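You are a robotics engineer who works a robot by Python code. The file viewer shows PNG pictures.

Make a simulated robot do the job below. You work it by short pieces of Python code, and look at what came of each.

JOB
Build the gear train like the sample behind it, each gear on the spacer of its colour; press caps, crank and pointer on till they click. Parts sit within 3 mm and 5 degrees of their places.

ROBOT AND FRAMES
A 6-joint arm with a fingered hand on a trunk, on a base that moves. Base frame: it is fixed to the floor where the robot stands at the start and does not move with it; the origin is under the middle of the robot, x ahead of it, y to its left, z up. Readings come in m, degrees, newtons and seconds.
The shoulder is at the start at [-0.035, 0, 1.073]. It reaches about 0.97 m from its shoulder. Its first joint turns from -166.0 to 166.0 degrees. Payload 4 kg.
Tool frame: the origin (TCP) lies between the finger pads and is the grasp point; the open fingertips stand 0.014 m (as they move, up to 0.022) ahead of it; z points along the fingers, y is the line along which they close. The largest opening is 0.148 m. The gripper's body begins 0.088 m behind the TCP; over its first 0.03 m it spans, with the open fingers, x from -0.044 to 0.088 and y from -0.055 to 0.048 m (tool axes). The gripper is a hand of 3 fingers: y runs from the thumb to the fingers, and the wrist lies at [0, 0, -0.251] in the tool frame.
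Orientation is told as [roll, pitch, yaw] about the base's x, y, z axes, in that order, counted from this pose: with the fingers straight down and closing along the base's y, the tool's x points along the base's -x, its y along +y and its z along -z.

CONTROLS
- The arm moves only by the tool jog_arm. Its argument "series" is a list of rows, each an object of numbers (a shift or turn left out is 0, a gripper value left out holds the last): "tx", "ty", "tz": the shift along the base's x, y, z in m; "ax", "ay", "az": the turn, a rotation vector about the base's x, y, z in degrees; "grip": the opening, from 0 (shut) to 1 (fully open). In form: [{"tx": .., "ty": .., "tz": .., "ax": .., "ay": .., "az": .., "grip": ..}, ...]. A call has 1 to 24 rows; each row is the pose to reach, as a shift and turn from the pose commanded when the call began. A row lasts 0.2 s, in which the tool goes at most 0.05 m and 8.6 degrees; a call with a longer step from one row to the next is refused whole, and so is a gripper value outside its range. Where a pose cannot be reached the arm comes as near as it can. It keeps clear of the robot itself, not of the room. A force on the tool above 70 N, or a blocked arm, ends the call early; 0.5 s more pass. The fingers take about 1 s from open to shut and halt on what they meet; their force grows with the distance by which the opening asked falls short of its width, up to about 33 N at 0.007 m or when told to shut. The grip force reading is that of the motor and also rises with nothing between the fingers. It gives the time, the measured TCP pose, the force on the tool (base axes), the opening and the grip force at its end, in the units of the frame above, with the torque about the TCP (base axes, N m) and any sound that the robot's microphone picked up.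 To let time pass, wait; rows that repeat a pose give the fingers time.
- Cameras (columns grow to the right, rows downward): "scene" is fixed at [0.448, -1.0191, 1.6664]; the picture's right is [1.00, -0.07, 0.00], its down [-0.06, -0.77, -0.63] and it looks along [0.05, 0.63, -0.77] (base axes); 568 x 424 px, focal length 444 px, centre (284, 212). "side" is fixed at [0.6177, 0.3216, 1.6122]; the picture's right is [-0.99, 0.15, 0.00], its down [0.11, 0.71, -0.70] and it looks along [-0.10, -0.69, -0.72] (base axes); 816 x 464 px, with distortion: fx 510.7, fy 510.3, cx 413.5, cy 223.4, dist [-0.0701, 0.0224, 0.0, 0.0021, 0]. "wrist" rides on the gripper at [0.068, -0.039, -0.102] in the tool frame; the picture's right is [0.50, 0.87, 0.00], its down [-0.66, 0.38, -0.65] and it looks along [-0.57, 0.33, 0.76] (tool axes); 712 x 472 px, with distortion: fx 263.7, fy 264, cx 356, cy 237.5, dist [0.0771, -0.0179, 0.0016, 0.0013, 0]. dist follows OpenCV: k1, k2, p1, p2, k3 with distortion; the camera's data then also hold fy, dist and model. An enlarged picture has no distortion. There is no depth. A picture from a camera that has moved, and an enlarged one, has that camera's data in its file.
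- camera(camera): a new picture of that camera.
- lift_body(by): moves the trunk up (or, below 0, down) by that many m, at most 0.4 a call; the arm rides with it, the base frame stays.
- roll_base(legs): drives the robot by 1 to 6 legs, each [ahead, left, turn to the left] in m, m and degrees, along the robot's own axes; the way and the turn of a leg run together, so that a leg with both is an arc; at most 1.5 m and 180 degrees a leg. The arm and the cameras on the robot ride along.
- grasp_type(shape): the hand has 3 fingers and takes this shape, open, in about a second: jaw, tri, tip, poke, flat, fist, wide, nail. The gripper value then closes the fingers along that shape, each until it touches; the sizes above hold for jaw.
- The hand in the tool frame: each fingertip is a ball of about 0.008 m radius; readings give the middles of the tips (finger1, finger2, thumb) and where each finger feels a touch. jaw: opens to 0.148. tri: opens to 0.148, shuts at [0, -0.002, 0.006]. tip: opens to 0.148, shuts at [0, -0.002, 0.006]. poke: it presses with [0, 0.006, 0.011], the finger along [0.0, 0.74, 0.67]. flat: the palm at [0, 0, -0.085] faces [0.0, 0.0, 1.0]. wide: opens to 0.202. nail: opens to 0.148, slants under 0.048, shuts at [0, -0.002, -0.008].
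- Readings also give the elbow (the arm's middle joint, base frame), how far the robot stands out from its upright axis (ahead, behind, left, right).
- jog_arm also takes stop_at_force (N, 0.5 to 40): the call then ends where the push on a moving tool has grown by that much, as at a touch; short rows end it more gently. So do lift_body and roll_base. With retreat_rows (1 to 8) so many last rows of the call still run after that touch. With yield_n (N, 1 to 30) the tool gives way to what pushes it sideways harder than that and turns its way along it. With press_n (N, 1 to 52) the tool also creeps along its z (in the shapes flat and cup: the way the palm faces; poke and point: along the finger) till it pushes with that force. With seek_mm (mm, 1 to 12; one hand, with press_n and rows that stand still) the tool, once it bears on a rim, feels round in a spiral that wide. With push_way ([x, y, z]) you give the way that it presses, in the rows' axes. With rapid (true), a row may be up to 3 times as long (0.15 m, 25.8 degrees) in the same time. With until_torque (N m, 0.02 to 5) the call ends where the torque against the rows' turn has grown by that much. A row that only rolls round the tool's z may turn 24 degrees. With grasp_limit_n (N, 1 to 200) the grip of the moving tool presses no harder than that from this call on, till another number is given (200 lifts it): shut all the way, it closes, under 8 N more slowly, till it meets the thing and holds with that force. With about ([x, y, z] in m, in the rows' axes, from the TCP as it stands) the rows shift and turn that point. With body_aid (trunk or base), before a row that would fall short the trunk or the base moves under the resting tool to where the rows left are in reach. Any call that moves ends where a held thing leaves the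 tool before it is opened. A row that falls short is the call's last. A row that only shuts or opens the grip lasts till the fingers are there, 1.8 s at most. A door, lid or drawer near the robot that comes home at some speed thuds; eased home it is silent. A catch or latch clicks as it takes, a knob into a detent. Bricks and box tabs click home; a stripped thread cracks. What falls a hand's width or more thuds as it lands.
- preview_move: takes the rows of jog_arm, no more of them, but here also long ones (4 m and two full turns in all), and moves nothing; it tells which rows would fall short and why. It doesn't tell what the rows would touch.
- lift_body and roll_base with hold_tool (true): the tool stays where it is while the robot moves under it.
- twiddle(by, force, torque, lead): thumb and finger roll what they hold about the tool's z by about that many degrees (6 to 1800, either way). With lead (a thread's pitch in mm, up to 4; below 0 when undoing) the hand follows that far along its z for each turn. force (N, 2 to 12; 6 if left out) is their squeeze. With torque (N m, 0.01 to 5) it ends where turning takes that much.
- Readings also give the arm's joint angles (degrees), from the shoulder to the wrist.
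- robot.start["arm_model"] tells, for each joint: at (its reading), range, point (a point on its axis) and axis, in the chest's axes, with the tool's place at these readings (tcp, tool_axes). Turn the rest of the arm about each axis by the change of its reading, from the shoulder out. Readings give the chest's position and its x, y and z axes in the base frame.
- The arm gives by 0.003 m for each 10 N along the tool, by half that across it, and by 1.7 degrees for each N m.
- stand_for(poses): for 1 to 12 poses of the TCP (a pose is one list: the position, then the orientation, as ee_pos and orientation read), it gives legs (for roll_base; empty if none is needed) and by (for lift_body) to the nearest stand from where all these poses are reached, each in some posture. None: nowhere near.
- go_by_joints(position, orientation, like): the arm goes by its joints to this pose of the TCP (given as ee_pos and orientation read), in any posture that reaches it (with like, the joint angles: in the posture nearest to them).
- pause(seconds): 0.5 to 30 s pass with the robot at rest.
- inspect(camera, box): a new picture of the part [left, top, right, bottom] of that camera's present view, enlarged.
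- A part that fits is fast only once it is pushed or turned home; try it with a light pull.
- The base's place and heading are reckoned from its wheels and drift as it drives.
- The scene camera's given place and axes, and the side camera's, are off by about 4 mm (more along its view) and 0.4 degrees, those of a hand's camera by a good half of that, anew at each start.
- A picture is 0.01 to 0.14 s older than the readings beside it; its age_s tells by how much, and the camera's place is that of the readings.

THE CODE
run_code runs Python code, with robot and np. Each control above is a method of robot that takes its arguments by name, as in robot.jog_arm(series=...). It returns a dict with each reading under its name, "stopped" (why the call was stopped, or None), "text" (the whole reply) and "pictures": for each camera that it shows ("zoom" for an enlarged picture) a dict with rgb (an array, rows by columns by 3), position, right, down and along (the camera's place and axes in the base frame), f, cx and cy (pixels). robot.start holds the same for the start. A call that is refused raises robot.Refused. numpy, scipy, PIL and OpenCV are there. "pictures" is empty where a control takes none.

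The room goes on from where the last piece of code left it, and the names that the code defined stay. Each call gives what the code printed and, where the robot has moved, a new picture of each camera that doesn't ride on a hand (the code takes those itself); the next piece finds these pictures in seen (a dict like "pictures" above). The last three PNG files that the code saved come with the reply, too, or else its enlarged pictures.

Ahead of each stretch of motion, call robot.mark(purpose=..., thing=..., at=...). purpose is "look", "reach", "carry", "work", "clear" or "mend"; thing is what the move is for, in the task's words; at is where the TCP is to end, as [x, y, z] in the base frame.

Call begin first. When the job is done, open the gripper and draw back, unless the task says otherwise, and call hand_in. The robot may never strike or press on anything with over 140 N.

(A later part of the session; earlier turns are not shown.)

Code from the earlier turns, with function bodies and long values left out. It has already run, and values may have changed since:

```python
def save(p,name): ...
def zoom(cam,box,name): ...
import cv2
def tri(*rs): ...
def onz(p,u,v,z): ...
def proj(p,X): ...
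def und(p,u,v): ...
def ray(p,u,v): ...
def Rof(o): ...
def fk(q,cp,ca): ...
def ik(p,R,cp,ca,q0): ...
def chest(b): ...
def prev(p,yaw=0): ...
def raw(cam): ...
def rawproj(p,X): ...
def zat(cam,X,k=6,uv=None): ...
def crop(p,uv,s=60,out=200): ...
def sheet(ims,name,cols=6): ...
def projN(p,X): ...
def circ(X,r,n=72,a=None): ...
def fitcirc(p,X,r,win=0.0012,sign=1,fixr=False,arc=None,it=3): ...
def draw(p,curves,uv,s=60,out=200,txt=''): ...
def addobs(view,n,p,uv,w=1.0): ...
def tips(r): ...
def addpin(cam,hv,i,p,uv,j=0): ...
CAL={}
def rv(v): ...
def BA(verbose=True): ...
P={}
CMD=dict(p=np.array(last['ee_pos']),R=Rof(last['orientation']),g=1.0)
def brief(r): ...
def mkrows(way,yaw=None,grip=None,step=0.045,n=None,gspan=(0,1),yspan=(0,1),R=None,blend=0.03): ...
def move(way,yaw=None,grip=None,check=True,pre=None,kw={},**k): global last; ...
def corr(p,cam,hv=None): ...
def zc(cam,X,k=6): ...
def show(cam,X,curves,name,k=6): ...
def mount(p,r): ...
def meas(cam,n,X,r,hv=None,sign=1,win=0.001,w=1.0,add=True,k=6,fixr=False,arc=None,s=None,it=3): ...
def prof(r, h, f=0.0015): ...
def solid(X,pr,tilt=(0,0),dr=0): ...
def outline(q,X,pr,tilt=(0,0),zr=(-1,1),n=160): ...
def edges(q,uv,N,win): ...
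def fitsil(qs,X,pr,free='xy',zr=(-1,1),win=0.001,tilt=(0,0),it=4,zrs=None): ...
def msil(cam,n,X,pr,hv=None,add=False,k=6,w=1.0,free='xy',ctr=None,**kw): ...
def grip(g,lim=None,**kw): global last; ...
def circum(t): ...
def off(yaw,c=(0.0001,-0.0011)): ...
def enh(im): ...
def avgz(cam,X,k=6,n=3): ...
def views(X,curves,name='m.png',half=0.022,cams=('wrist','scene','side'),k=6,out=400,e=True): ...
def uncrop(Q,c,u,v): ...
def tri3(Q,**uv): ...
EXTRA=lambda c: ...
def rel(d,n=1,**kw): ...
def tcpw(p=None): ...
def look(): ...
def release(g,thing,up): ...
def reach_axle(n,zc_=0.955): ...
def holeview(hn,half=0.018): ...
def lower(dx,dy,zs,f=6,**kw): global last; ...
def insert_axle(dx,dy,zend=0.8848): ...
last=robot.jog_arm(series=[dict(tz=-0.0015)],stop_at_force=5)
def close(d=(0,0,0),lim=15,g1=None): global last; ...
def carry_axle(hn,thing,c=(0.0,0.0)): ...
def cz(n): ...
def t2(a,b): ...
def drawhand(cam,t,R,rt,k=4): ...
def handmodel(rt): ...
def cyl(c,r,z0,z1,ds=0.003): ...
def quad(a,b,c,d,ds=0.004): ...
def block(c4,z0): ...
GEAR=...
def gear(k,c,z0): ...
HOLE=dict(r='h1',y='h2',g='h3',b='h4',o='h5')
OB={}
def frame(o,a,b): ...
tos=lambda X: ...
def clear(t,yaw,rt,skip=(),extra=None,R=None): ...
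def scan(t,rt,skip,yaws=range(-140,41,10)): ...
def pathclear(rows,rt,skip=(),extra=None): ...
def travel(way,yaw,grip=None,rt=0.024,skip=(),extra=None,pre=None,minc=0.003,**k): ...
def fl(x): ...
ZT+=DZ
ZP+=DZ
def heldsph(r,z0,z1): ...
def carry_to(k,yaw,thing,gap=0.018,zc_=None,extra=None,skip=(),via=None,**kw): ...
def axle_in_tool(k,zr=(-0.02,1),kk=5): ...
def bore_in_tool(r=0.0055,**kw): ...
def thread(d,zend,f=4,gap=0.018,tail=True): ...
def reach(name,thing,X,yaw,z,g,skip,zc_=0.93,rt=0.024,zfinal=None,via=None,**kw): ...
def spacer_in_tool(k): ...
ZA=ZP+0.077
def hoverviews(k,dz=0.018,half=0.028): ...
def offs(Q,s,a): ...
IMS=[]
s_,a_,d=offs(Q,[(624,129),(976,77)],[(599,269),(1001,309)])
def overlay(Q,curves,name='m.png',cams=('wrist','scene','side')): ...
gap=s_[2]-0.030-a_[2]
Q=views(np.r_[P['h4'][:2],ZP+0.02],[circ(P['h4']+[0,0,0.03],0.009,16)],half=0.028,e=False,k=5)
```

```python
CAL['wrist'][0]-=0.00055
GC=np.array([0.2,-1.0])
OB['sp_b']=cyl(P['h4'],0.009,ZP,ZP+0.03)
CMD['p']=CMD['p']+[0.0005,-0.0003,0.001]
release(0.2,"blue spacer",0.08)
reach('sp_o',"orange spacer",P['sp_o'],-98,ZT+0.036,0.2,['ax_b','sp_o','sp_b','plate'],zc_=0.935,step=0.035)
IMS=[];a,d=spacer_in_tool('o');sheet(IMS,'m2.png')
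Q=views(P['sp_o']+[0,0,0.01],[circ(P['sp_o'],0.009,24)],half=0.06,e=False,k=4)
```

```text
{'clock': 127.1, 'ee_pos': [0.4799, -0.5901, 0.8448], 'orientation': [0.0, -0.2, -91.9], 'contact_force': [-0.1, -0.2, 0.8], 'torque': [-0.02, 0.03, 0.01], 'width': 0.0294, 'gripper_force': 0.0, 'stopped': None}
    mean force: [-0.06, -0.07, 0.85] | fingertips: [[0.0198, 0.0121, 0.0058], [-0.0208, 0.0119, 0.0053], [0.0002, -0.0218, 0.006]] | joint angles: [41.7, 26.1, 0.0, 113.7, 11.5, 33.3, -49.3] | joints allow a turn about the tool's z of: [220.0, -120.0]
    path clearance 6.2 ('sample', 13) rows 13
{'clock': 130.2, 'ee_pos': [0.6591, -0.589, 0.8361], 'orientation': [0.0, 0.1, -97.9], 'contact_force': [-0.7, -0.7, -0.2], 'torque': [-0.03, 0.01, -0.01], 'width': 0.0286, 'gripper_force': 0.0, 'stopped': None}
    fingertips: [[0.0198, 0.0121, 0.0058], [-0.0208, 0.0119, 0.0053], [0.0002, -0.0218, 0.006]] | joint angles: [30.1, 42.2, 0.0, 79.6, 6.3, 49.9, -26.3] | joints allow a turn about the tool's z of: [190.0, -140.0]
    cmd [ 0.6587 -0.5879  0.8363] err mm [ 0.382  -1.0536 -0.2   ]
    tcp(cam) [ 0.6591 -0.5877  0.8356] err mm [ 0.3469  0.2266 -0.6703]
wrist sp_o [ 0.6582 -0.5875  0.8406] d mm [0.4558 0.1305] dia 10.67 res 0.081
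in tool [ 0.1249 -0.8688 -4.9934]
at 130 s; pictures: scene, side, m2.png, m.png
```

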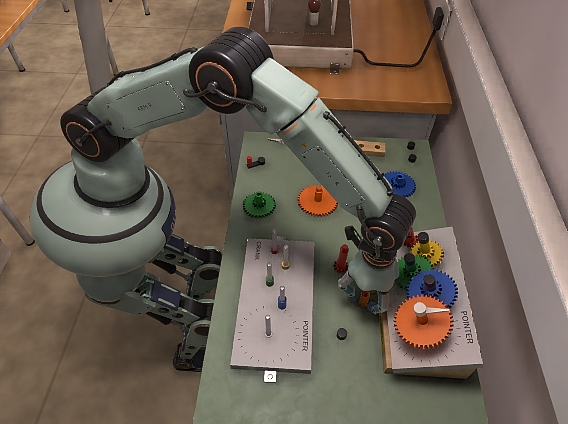

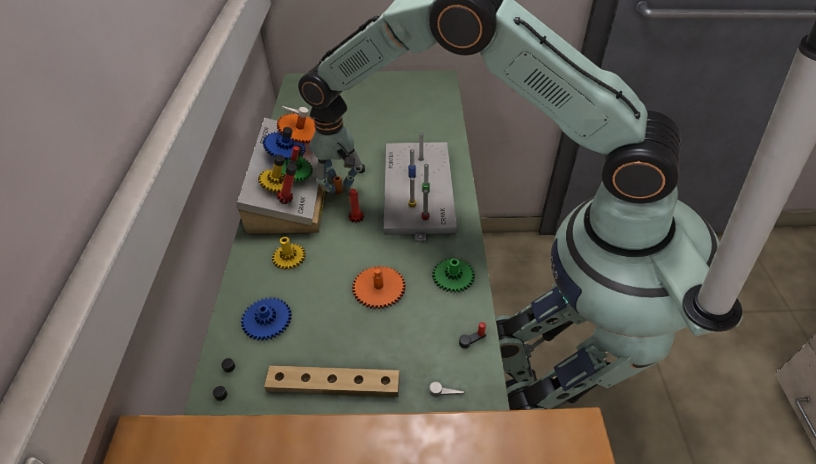

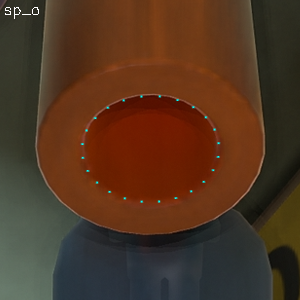

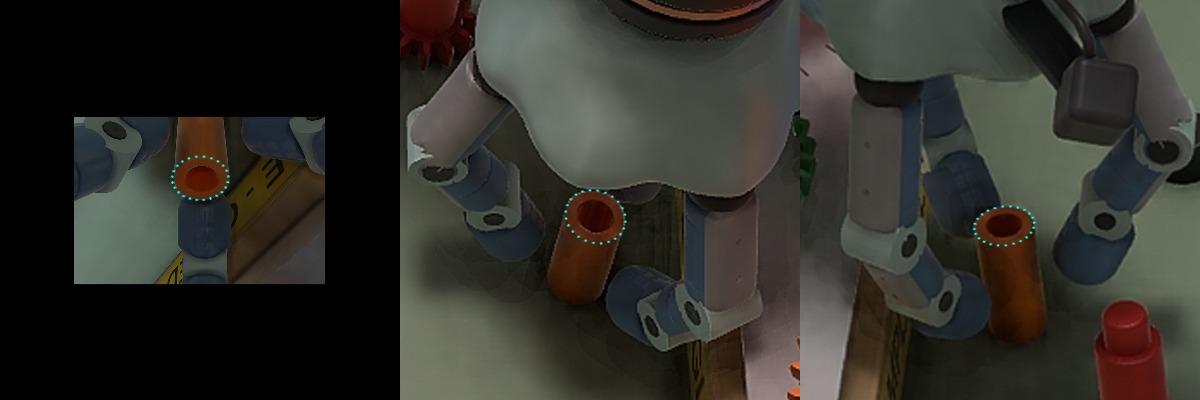

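```python
close(lim=12)
assert 0.012<last['width']<0.019
del OB['sp_o'];c_,r_=circum(last['touch']);print(c_,r_)
HELD=dict(c=0.5*c_+0.5*np.array([0.0002,-0.0008]),top=-0.0055,h=0.040)
carry_to('o',-55,"orange spacer onto the pointer axle",gap=0.014,yspan=(0.35,0.95))
Q=hoverviews('o',dz=0.026,half=0.036)
```

```text
{'clock': 131.4, 'ee_pos': [0.6589, -0.5891, 0.8363], 'orientation': [0.0, 0.1, -97.9], 'contact_force': [-0.2, 0.7, 0.5], 'torque': [-0.01, 0.02, -0.02], 'width': 0.0109, 'gripper_force': 11.9, 'stopped': None}
    mean force: [-0.04, -0.03, 0.34] | fingertips: [[0.0121, 0.0058, 0.0063], [-0.0135, 0.0081, 0.006], [0.0, -0.0109, 0.0067]] | touch: [[0.0072, 0.0046, 0.0064], [-0.0086, 0.0062, 0.0064], [-0.0018, -0.0059, 0.0058]] | joint angles: [30.1, 42.2, 0.0, 79.7, 6.3, 49.9, -26.3] | joints allow a turn about the tool's z of: [190.0, -140.0]
Traceback (most recent call last):
  File "code60", line 3, in <module>
    assert 0.012<last['width']<0.019
           ^^^^^^^^^^^^^^^^^^^^^^^^^
AssertionError
at 131 s; pictures: scene, side
```

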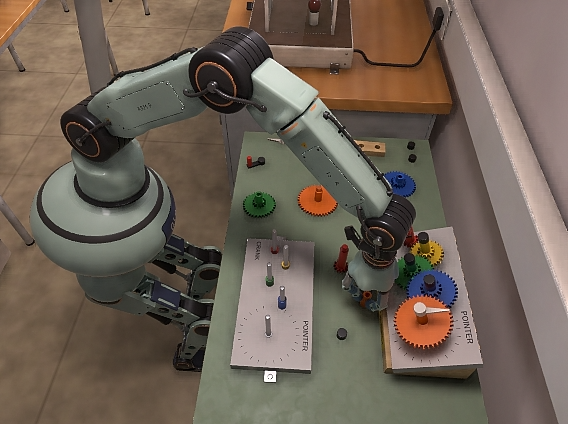

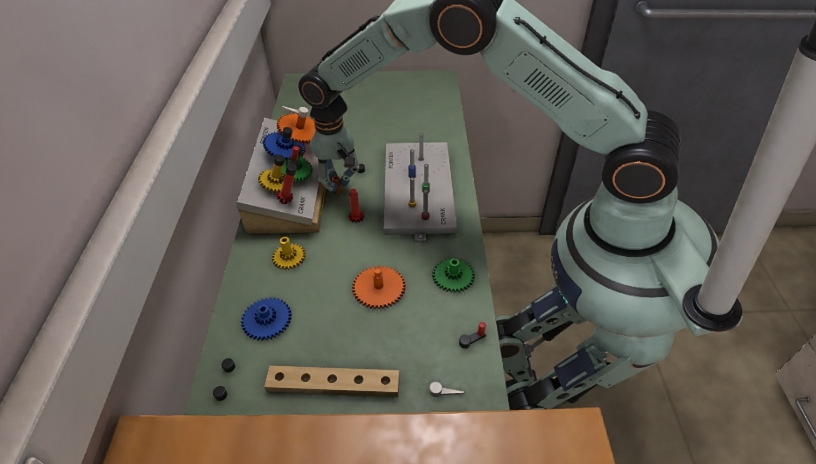

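```python
look();print(circum(last['touch']))
Q=views(P['sp_o']+[0,0,-0.015],[circ(P['sp_o'],0.009,24),circ(P['sp_o']-[0,0,0.04],0.009,24)],half=0.034,e=True,k=4)
```

```text
tcp(cam) [ 0.6589 -0.5878  0.8359] err mm [ 0.1734  0.113  -0.4459]
(array([-0.001 ,  0.0025]), np.float64(0.008453412220078605))
at 131 s; pictures: m.png
```

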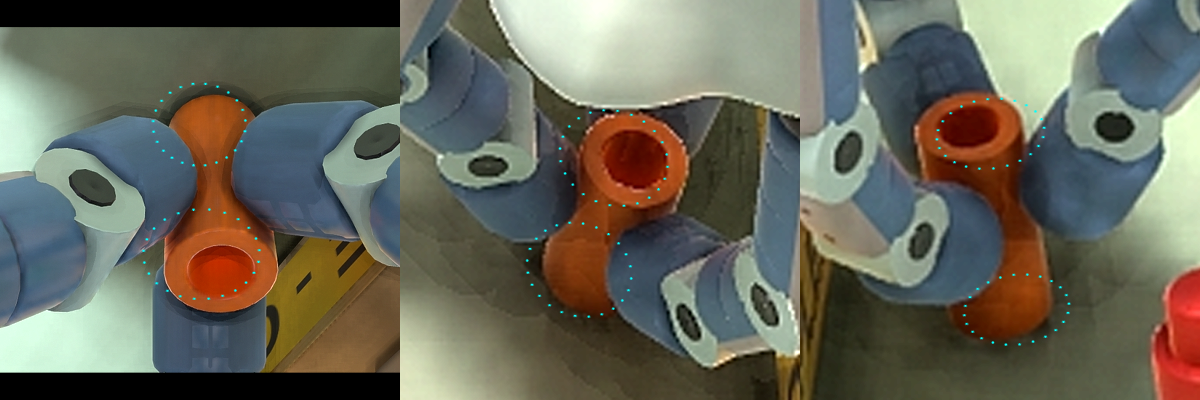

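```python
del OB['sp_o']
HELD=dict(c=np.array([-0.0007,0.0017]),top=-0.0055,h=0.040)
carry_to('o',-55,"orange spacer onto the pointer axle",gap=0.014,yspan=(0.35,0.95))
Q=hoverviews('o',dz=0.026,half=0.036)
```

```text
path clearance 9.4 ('sample', 0) rows 11
{'clock': 134.4, 'ee_pos': [0.4492, -0.6508, 0.9464], 'orientation': [0.1, -0.1, -55.1], 'contact_force': [-0.4, 0.4, 0.2], 'torque': [-0.01, 0.0, -0.01], 'width': 0.0122, 'gripper_force': 12.1, 'stopped': None}
    fingertips: [[0.0103, 0.0069, 0.0045], [-0.0135, 0.0081, 0.006], [-0.0001, -0.0112, 0.0046]] | touch: [[0.0059, 0.0056, 0.0047], [-0.0104, 0.0056, 0.006], [-0.0018, -0.006, 0.0046]] | joint angles: [51.4, 18.9, 0.0, 106.1, 10.0, 49.3, -92.7] | joints allow a turn about the tool's z of: [260.0, -80.0]
    cmd [ 0.4494 -0.6512  0.9458] err mm [-0.1552  0.3501  0.6   ]
    tcp(cam) [ 0.4493 -0.651   0.9454] err mm [-0.0942  0.1979 -0.4281]
at 134 s; pictures: scene, side, m.png
```

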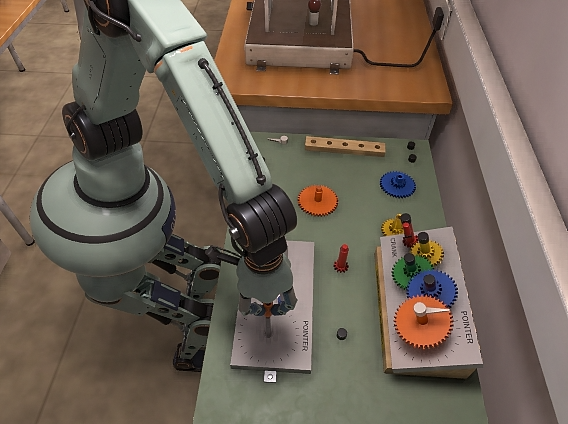

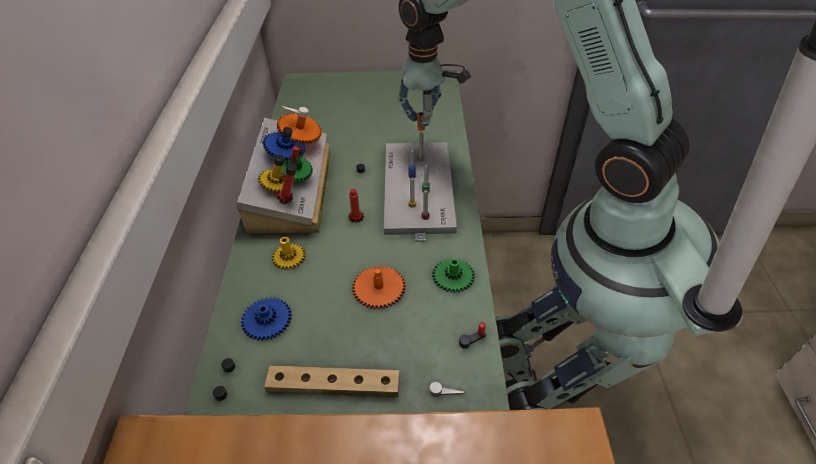

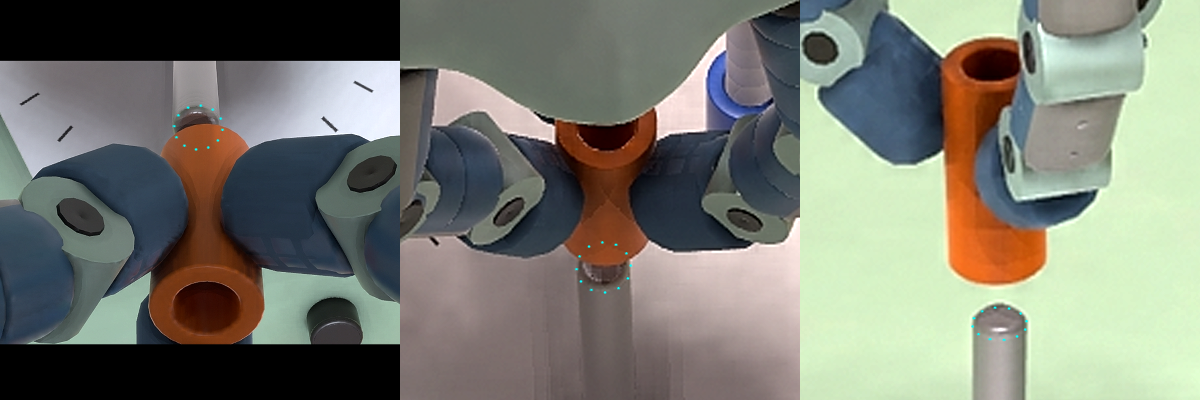

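```python
s_,a_,d=offs(Q,[(606,122),(993,65)],[(603.5,263),(999.5,320)])
b_,a_,d2=offs(Q,[(606,221.5),(997.5,257)],[(603.5,263),(999.5,320)])
overlay(Q,[circ(s_,0.009,24),circ(b_,0.009,24)])
```

```text
part [ 0.4527 -0.6504  0.9523] axle [ 0.4512 -0.6505  0.8973] offset mm [ -1.5677  -0.0515 -55.0165] resid [0.1  0.04] part-CMD [3.3706 0.7454 6.5102]
part [ 0.4519 -0.6494  0.912 ] axle [ 0.4512 -0.6505  0.8973] offset mm [ -0.73    -1.0445 -14.6954] resid [0.14 0.04] part-CMD [  2.5329   1.7384 -33.8109]
at 134 s; pictures: m.png
```

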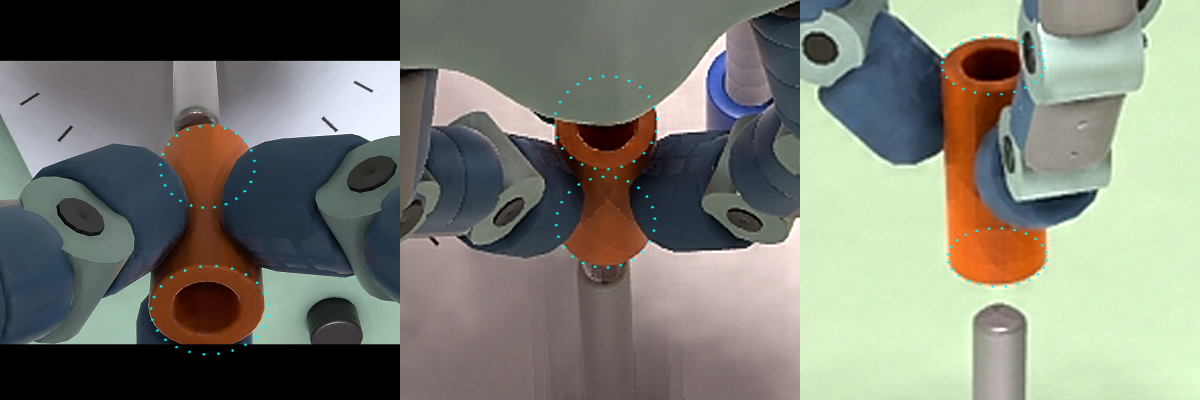

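```python
gap=b_[2]-a_[2]
thread([-0.0010,-0.0007],CMD['p'][2]-(b_[2]-ZP)+0.0005,gap=gap)
look()
Q=views(np.r_[P['h5'][:2],ZP+0.025],[circ(P['h5']+[0,0,0.04],0.009,16),circ(P['h5'],0.009,16)],half=0.034,e=False,k=5)
```

```text
{'clock': 139.0, 'ee_pos': [0.4474, -0.6518, 0.8533], 'orientation': [-0.1, -0.1, -55.2], 'contact_force': [0.5, 0.0, 0.3], 'torque': [0.02, 0.01, 0.02], 'width': 0.0121, 'gripper_force': 12.2, 'stopped': None}
    fingertips: [[0.0103, 0.0069, 0.0045], [-0.0135, 0.0081, 0.006], [-0.0001, -0.0112, 0.0046]] | touch: [[0.0068, 0.0051, 0.0054], [-0.0087, 0.0059, 0.0048], [-0.0014, -0.0065, 0.0051]] | joint angles: [50.0, 28.0, 0.0, 109.2, 12.2, 37.1, -94.5] | joints allow a turn about the tool's z of: [260.0, -70.0]
    tcp(cam) [ 0.4482 -0.6517  0.8555] err mm [-0.1223  0.1193  0.8681]
at 139 s; pictures: scene, side, m.png
```

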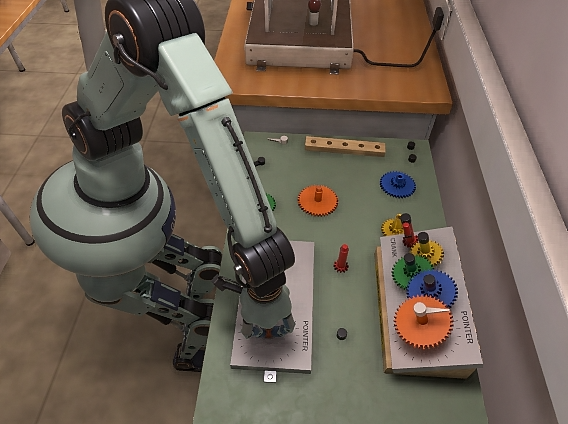

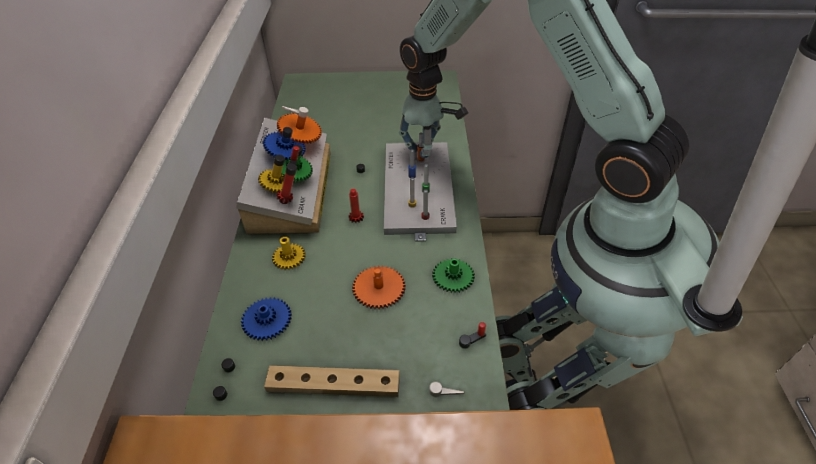

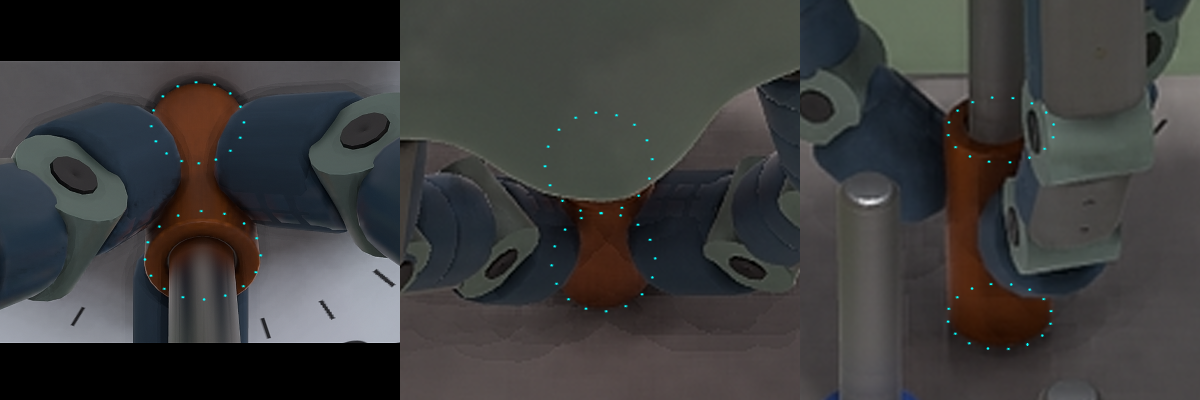

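```python
OB['sp_o']=cyl(P['h5'],0.009,ZP,ZP+0.04)
GG=dict(r=0.056,y=0.043,g=0.034,b=0.0285,o=0.031)
for k in HOLE:
    print(k,'pick ',scan(np.r_[P['g_'+k][:2],ZT+GG[k]+0.005],0.024,['g_'+k]))
ims=[]
for k in HOLE:
    for c in('scene','side'):
        X=np.r_[P['g_'+k][:2],ZT+0.015];p,q=zc(c,X);sc=q['f']/((X-q['position'])@q['along'])
        im,M=crop(q,proj(q,X),(GEAR[k][0]+0.012)*sc,400);ims.append(im)
sheet(ims[0:6],'m.png',3);sheet(ims[6:],'m2.png',2)
```

```text
r pick  -140:41 -130:43 -120:45 -110:44 -100:44 -90:44 -80:44 -70:44 -60:39 -50:37 -40:37 -30:39 -20:41 -10:43 0:45 10:44 20:44 30:44 40:44
y pick  -140:6 -130:4 -120:3 -110:4 -100:6 -90:9 -80:14 -70:21 -60:23 -50:18 -40:13 -30:9 -20:6 -10:4 0:3 10:4 20:2 30:-14 40:-19
g pick  -140:62 -130:64 -120:67 -110:71 -100:75 -90:80 -80:77 -70:72 -60:68 -50:64 -40:62 -30:61 -20:62 -10:64 0:67 10:71 20:75 30:80 40:77
b pick  -140:73 -130:67 -120:63 -110:59 -100:57 -90:57 -80:58 -70:61 -60:64 -50:64 -40:65 -30:69 -20:73 -10:67 0:63 10:59 20:57 30:57 40:58
o pick  -140:85 -130:80 -120:75 -110:71 -100:69 -90:68 -80:69 -70:70 -60:74 -50:78 -40:83 -30:89 -20:85 -10:80 0:75 10:71 20:69 30:68 40:69
at 139 s; pictures: m.png, m2.png
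```

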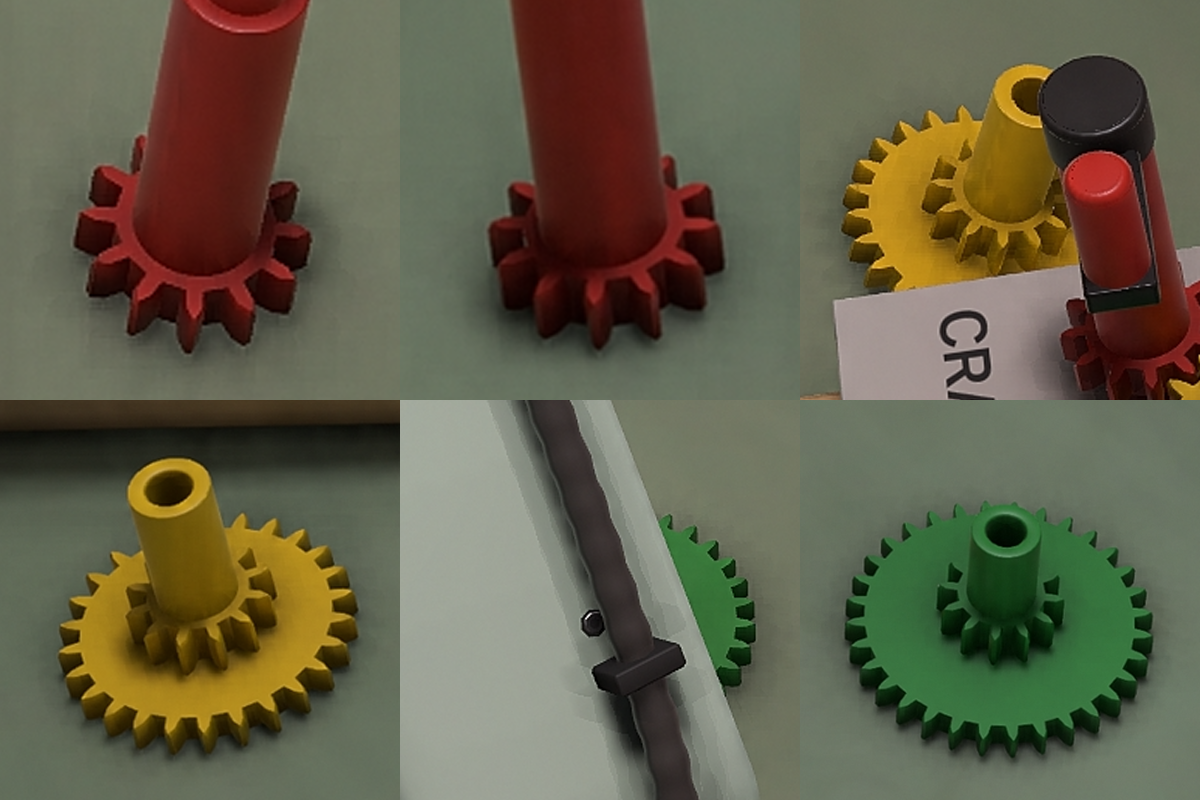

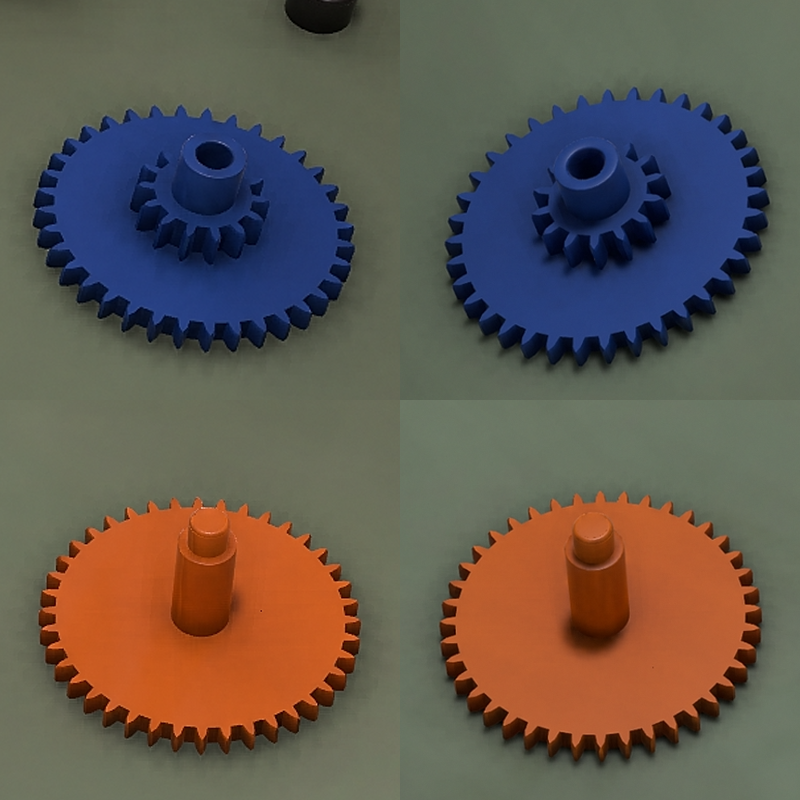

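```python
def rectify(q,c,half,out=400):
    xs=np.linspace(-half,half,out);X,Y=np.meshgrid(xs,-xs)
    uv=projN(q,np.stack([c[0]+X.ravel(),c[1]+Y.ravel(),np.full(X.size,c[2])],1)).astype(np.float32).reshape(out,out,2)
    return cv2.remap(q['rgb'],uv[...,0],uv[...,1],cv2.INTER_CUBIC)
def toothpts(c,N,ph,m=0.0025):
    r=N*m/2;pts=[]
    for i in range(N):
        a=np.radians(ph)+2*np.pi*i/N
        for rr,w in((r+m,0),(r,0.0015),(r,-0.0015)): pts.append([c[0]+rr*np.cos(a+w/r),c[1]+rr*np.sin(a+w/r),c[2]])
    return np.array(pts)
def drawrect(im,c,half,pts,col=(0,255,255)):
    out=im.shape[0]
    for x in pts: cv2.circle(im,(int((x[0]-c[0]+half)/(2*half)*(out-1)*16),int((half-(x[1]-c[1]))/(2*half)*(out-1)*16)),14,col,-1,cv2.LINE_AA,4)
    return im
ims=[]
for k,z,half in(('b',0.008,0.052),('b',0.018,0.025),('r',0.008,0.022)):
    for c in('scene','side'):
        X=np.r_[P['g_'+k][:2],ZT+z];p,q=avgz(c,X)
        im=rectify(q,X,half);ims.append(drawrect(im,X,half,np.r_[circ(X,GEAR[k][0] if z<0.01 else GEAR[k][1],72),circ(X,0.009,24)]))
sheet([ims[i] for i in(0,2,4,1,3,5)],'m.png',3)
```

```text
at 139 s; pictures: m.png
```

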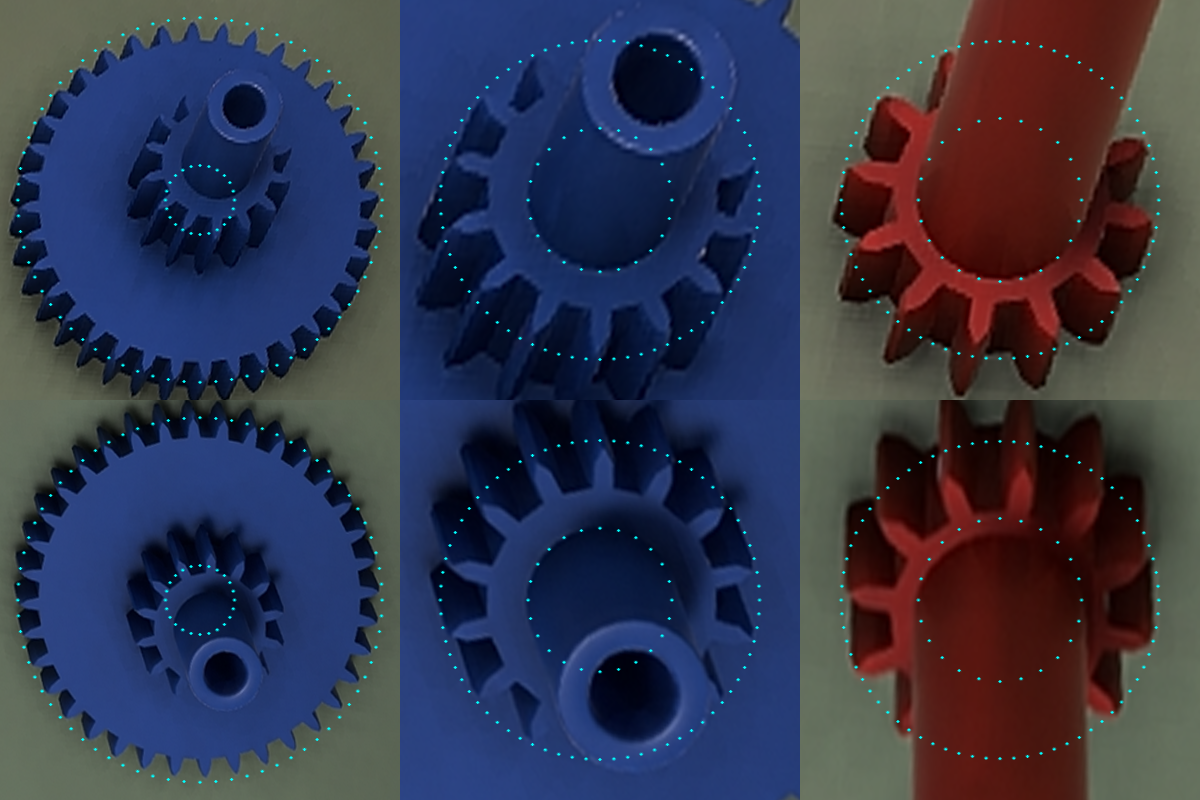

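```python
release(0.2,"orange spacer",0.07)
reach('g_r',"red gear",P['g_r'],-45,ZT+0.061,0.2,['ax_o','sp_o','g_r','plate'],zc_=0.935)
IMS=[];y=msil('wrist','g_r',P['g_r'],prof(0.006,0.008,0.0012),zr=(-0.006,1),k=4,win=0.002,it=5,free='xyr');t,R=tcpw();a=R.T@(y-t)*1e3;print('in tool',a);sheet(IMS,'m2.png')
Q=views(P['g_r']+[0,0,-0.02],[circ(P['g_r'],0.006,16),circ(P['g_r']-[0,0,0.011],0.009,24)],half=0.04,e=False,k=4)
```

```text
{'clock': 140.0, 'ee_pos': [0.4474, -0.6518, 0.8533], 'orientation': [-0.1, -0.1, -55.2], 'contact_force': [-0.2, -1.1, -1.1], 'torque': [-0.01, -0.02, 0.01], 'width': 0.0306, 'gripper_force': 0.1, 'stopped': None}
    mean force: [0.12, -0.07, 0.06] | fingertips: [[0.0191, 0.0119, 0.0065], [-0.021, 0.0117, 0.0057], [0.0004, -0.0232, 0.0058]] | joint angles: [50.0, 28.0, 0.0, 109.2, 12.2, 37.1, -94.5] | joints allow a turn about the tool's z of: [260.0, -70.0]
    path clearance 21.2 ('ax_b', 4) rows 12
{'clock': 142.9, 'ee_pos': [0.6254, -0.4917, 0.8619], 'orientation': [-0.1, 0.3, -44.8], 'contact_force': [-0.9, 0.5, 0.7], 'torque': [-0.04, -0.03, 0.0], 'width': 0.0306, 'gripper_force': 0.1, 'stopped': None}
    fingertips: [[0.0202, 0.0113, 0.0059], [-0.02, 0.0112, 0.0058], [0.0004, -0.0232, 0.0058]] | joint angles: [22.9, 30.2, 0.0, 97.7, 5.5, 43.4, -72.1] | joints allow a turn about the tool's z of: [240.0, -100.0]
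    cmd [ 0.6254 -0.492   0.8613] err mm [-0.0255  0.3192  0.6   ]
    tcp(cam) [ 0.6254 -0.491   0.8603] err mm [-0.006   1.0532 -1.0362]
wrist g_r [ 0.6233 -0.4927  0.8837] d mm [-1.2583 -0.1268  0.    ] tilt [0. 0.] dr 0.42 res 0.013
in tool [  0.3291  -2.7216 -23.3901]
at 143 s; pictures: scene, side, m2.png, m.png
```

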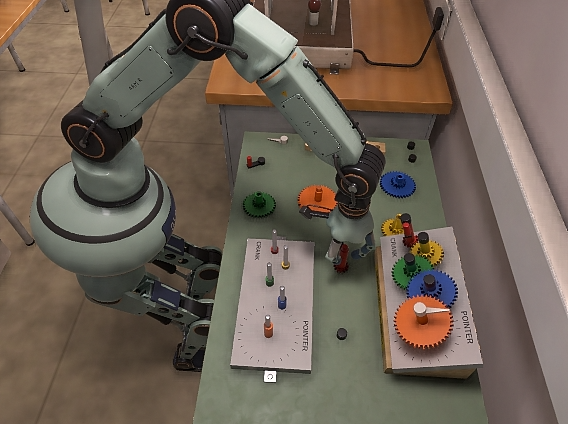

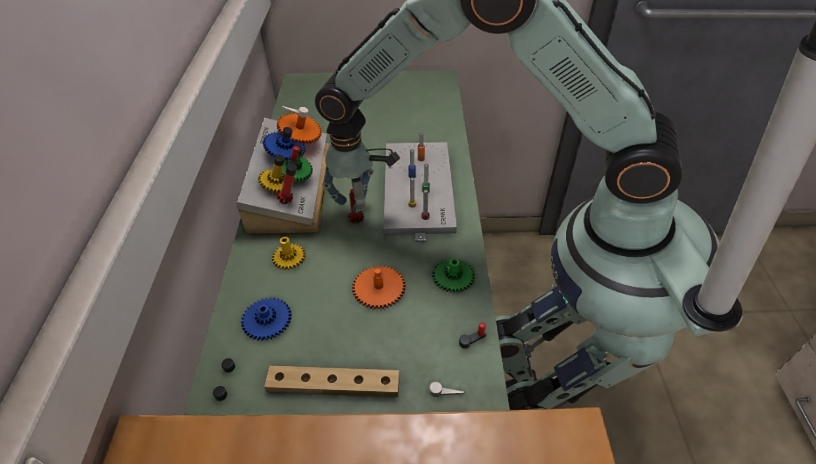

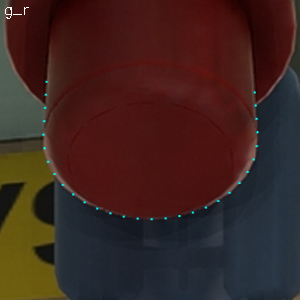

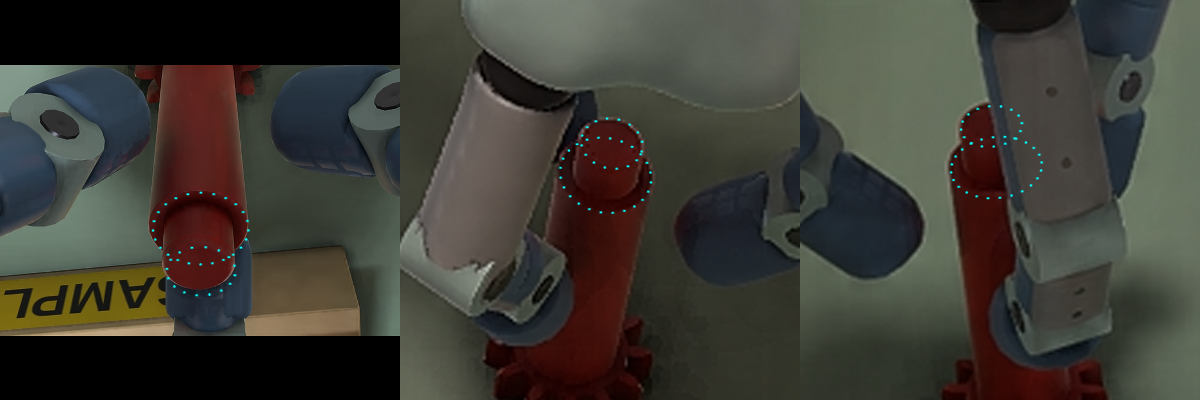

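```python
GC=np.array([0.4,-0.4])
d=R@np.r_[(a[:2]-GC)*1e-3,0];print(d)
close(d,lim=15);c_,r_=circum(last['touch']);print(c_,r_)
look()
Q=views(P['g_r']+[0,0,-0.04],[circ(P['g_r'],0.0065,16),circ(P['g_r']-[0,0,0.011],0.0095,24),circ(np.r_[P['g_r'][:2],ZT+0.009],0.0095,24)],half=0.05,e=False,k=3)
```

```text
[-0.0016 -0.0017 -0.    ]
{'clock': 144.2, 'ee_pos': [0.6244, -0.4939, 0.8614], 'orientation': [0.1, 0.0, -44.9], 'contact_force': [0.2, 0.4, 0.3], 'torque': [0.01, -0.02, 0.0], 'width': 0.0153, 'gripper_force': 14.8, 'stopped': None}
    fingertips: [[0.0125, 0.008, 0.0048], [-0.0137, 0.0072, 0.0047], [0.0, -0.0132, 0.0054]] | touch: [[0.008, 0.0058, 0.005], [-0.008, 0.0061, 0.0047], [0.0006, -0.008, 0.0048]] | joint angles: [23.2, 30.2, 0.0, 97.8, 5.6, 43.3, -72.3] | joints allow a turn about the tool's z of: [240.0, -100.0]
[-0.0001  0.0013] 0.009278569768582691
    tcp(cam) [ 0.6242 -0.4942  0.8616] err mm [ 0.3931 -0.456   0.3351]
at 144 s; pictures: scene, side, m.png
```

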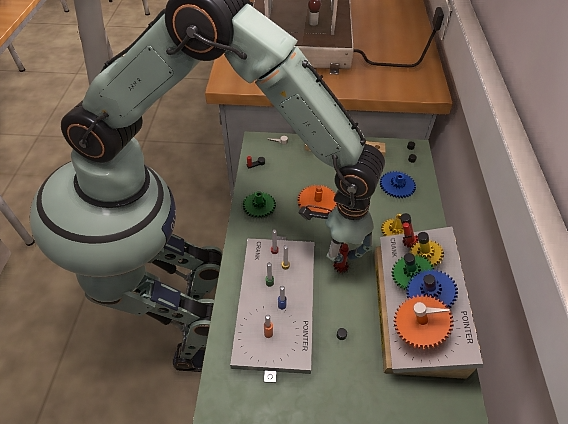

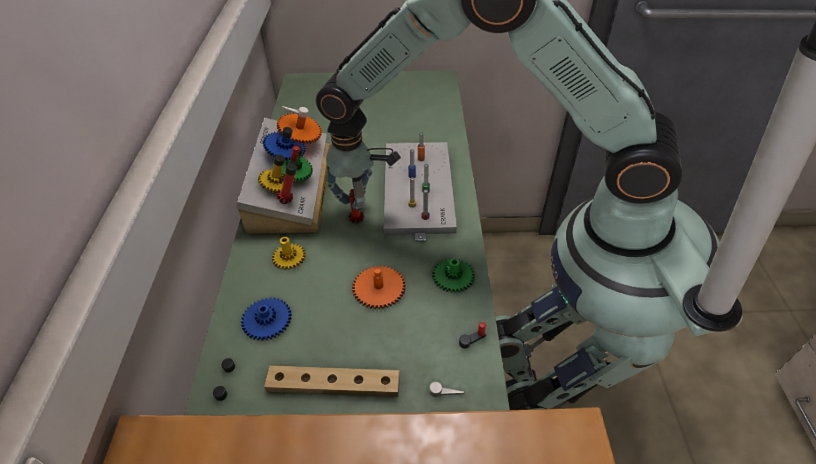

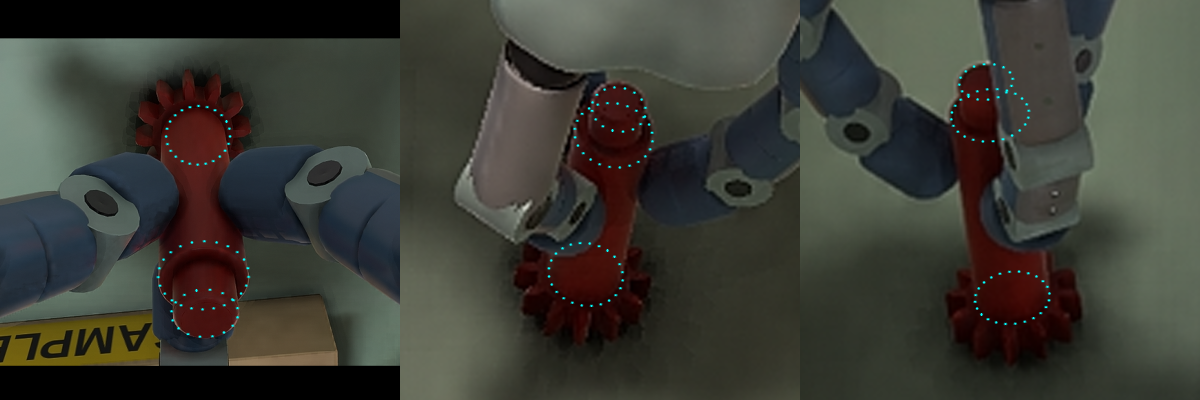

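```python
def gearsph(k,zb):
    R_,rp,h=GEAR[k];S=[[*x,0.004] for x in circ([0,0,zb-0.004],R_-0.004,max(12,int(R_*1000)))]
    S+=[[*x,0.004] for x in circ([0,0,zb-0.004],R_*0.55,16)]+[[0,0,zb-0.004,0.004]]
    return np.array(S)
del OB['g_r']
HELD=dict(c=np.array([0.0002,0.0010]),top=-0.023,h=0.083,zend=ZP+0.07)
carry_to('r',-35,"red gear onto the crank axle",gap=0.012,extra=gearsph('r',0.060),yspan=(0.3,0.9))
Q=hoverviews('r',dz=0.02,half=0.036)
Q2=views(np.r_[P['h1'][:2],ZA+0.012+0.075],[],half=0.03,name='m2.png',k=5)
```

```text
path clearance 11.0 ('ax_r', 10) rows 9
{'clock': 146.9, 'ee_pos': [0.4751, -0.4527, 0.9712], 'orientation': [-0.1, -0.2, -35.2], 'contact_force': [-0.2, -0.1, -0.9], 'torque': [0.0, -0.01, 0.0], 'width': 0.015, 'gripper_force': 15.1, 'stopped': None}
    fingertips: [[0.0125, 0.008, 0.0048], [-0.0122, 0.0067, 0.0049], [0.0, -0.0132, 0.0054]] | touch: [[0.0093, 0.0048, 0.0051], [-0.0075, 0.0049, 0.0047], [0.0004, -0.0079, 0.0045]] | joint angles: [27.7, 1.2, 0.0, 124.4, 6.0, 45.8, -86.6] | joints allow a turn about the tool's z of: [260.0, -80.0]
    cmd [ 0.4751 -0.4527  0.9693] err mm [-0.0159 -0.0447  1.9   ]
    tcp(cam) [ 0.475  -0.453   0.9696] err mm [-0.0724 -0.3072  0.2508]
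at 147 s; pictures: scene, side, m.png, m2.png
```

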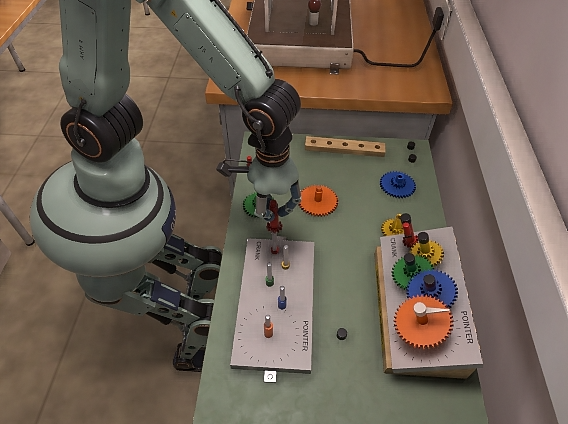

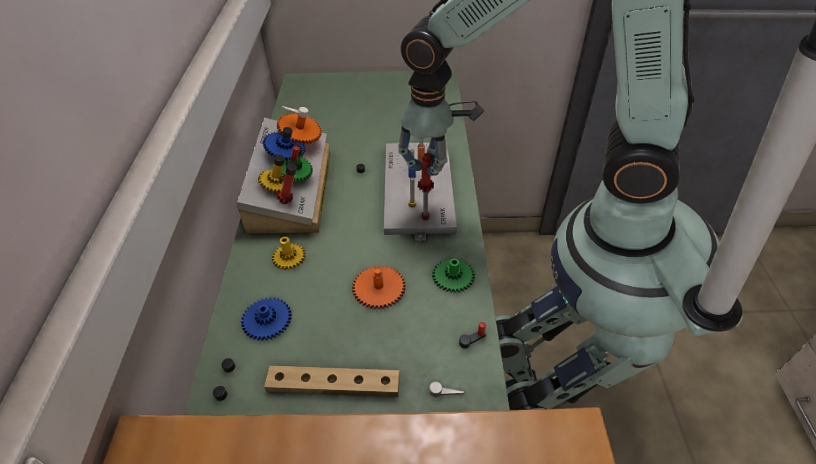

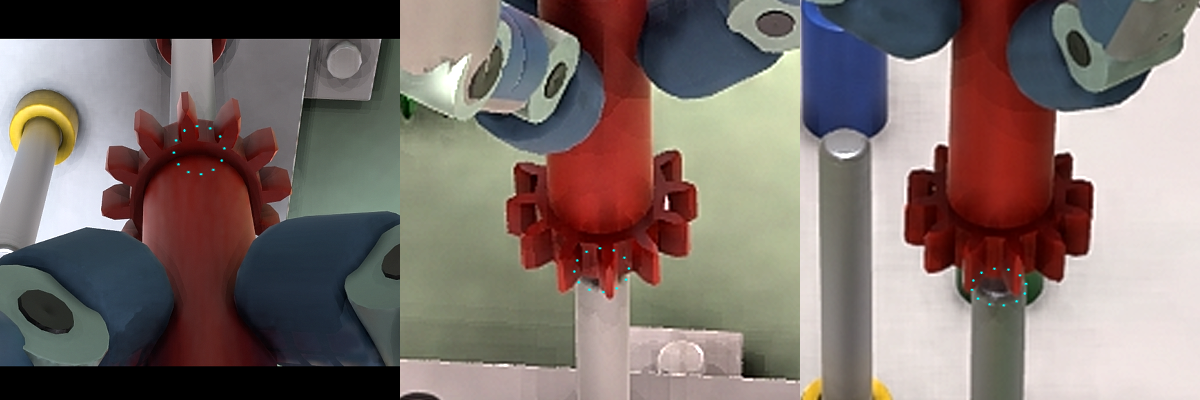

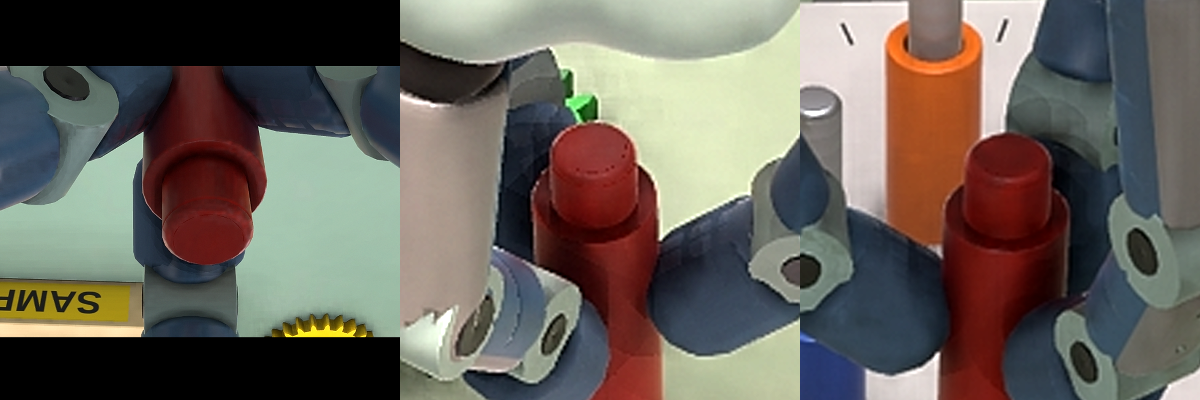

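```python
b_,e=tri3(Q,scene=(602,190),side=(1000.5,194.4));s_,e2=tri3(Q2,scene=(593.5,155),side=(1007,158))
print(b_,s_,e,e2,'hole',P['h1'],'d',(P['h1']-b_)*1e3,'tilt',np.degrees((s_-b_)[:2]/(s_-b_)[2]))
overlay(Q,[circ(b_,0.0095,24),circ(b_,0.0168,48),circ(np.r_[P['h1'][:2],ZA-0.02],0.005,12)])
```

```text
[ 0.4757 -0.451   0.9193] [ 0.4748 -0.4504  0.9932] [np.float64(0.00016530916597253903), np.float64(0.00016530916597269247)] [np.float64(5.730555482639695e-05), np.float64(5.730555482625469e-05)] hole [ 0.4755 -0.4517  0.8202] d [ -0.2198  -0.7149 -99.1409] tilt [-0.7715  0.4703]
at 147 s; pictures: m.png
```

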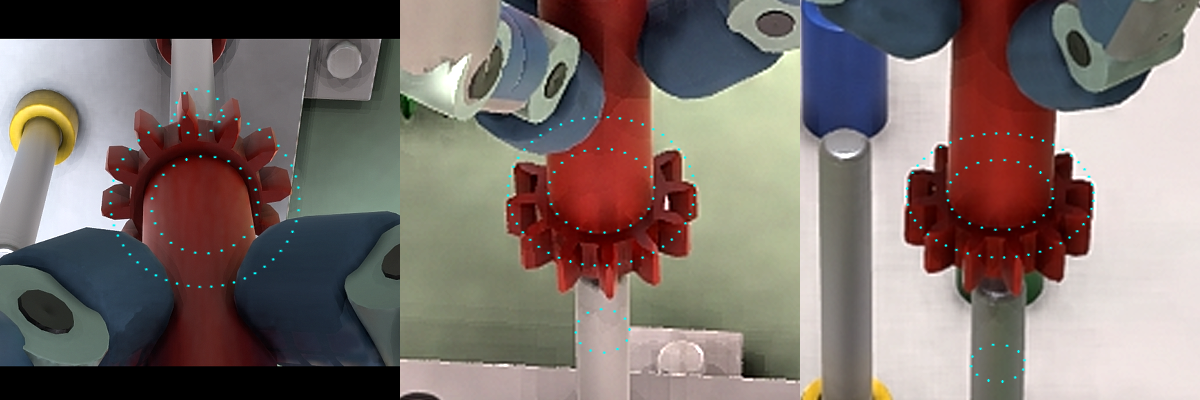

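```python
thread([-0.0002,-0.0006],CMD['p'][2]-0.0800,gap=0.013,f=5)
look()
Q=views(np.r_[P['h1'][:2],ZP+0.02],[circ(P['h1']+[0,0,0.019],0.0095,24),circ(P['h1']+[0,0,0.019],0.0168,36)],half=0.034,k=5)
```

```text
{'clock': 151.4, 'ee_pos': [0.475, -0.4525, 0.891], 'orientation': [-0.1, -0.2, -35.3], 'contact_force': [-1.2, -1.0, 1.3], 'torque': [0.02, 0.0, 0.01], 'width': 0.0144, 'gripper_force': 15.1, 'stopped': "stopped in row 12: the force on the tool changed by as much as was asked; the commanded pose now lies on the row's line, as far along as the tool got"}
    fingertips: [[0.0125, 0.008, 0.0048], [-0.0122, 0.0067, 0.0049], [0.0, -0.0132, 0.0054]] | touch: [[0.0089, 0.0049, 0.0048], [-0.0083, 0.0054, 0.005], [0.0009, -0.0078, 0.0049]] | joint angles: [26.7, 10.6, 0.0, 128.4, 7.7, 32.5, -88.0] | joints allow a turn about the tool's z of: [260.0, -80.0] | stopped in row 12: the force on the tool changed by as much as was asked; the commanded pose now lies on the row's line, as far along as the tool got
    tcp(cam) [ 0.4756 -0.4521  0.8904] err mm [ 0.6225  0.425  -0.646 ]
at 151 s; pictures: scene, side, m.png
```

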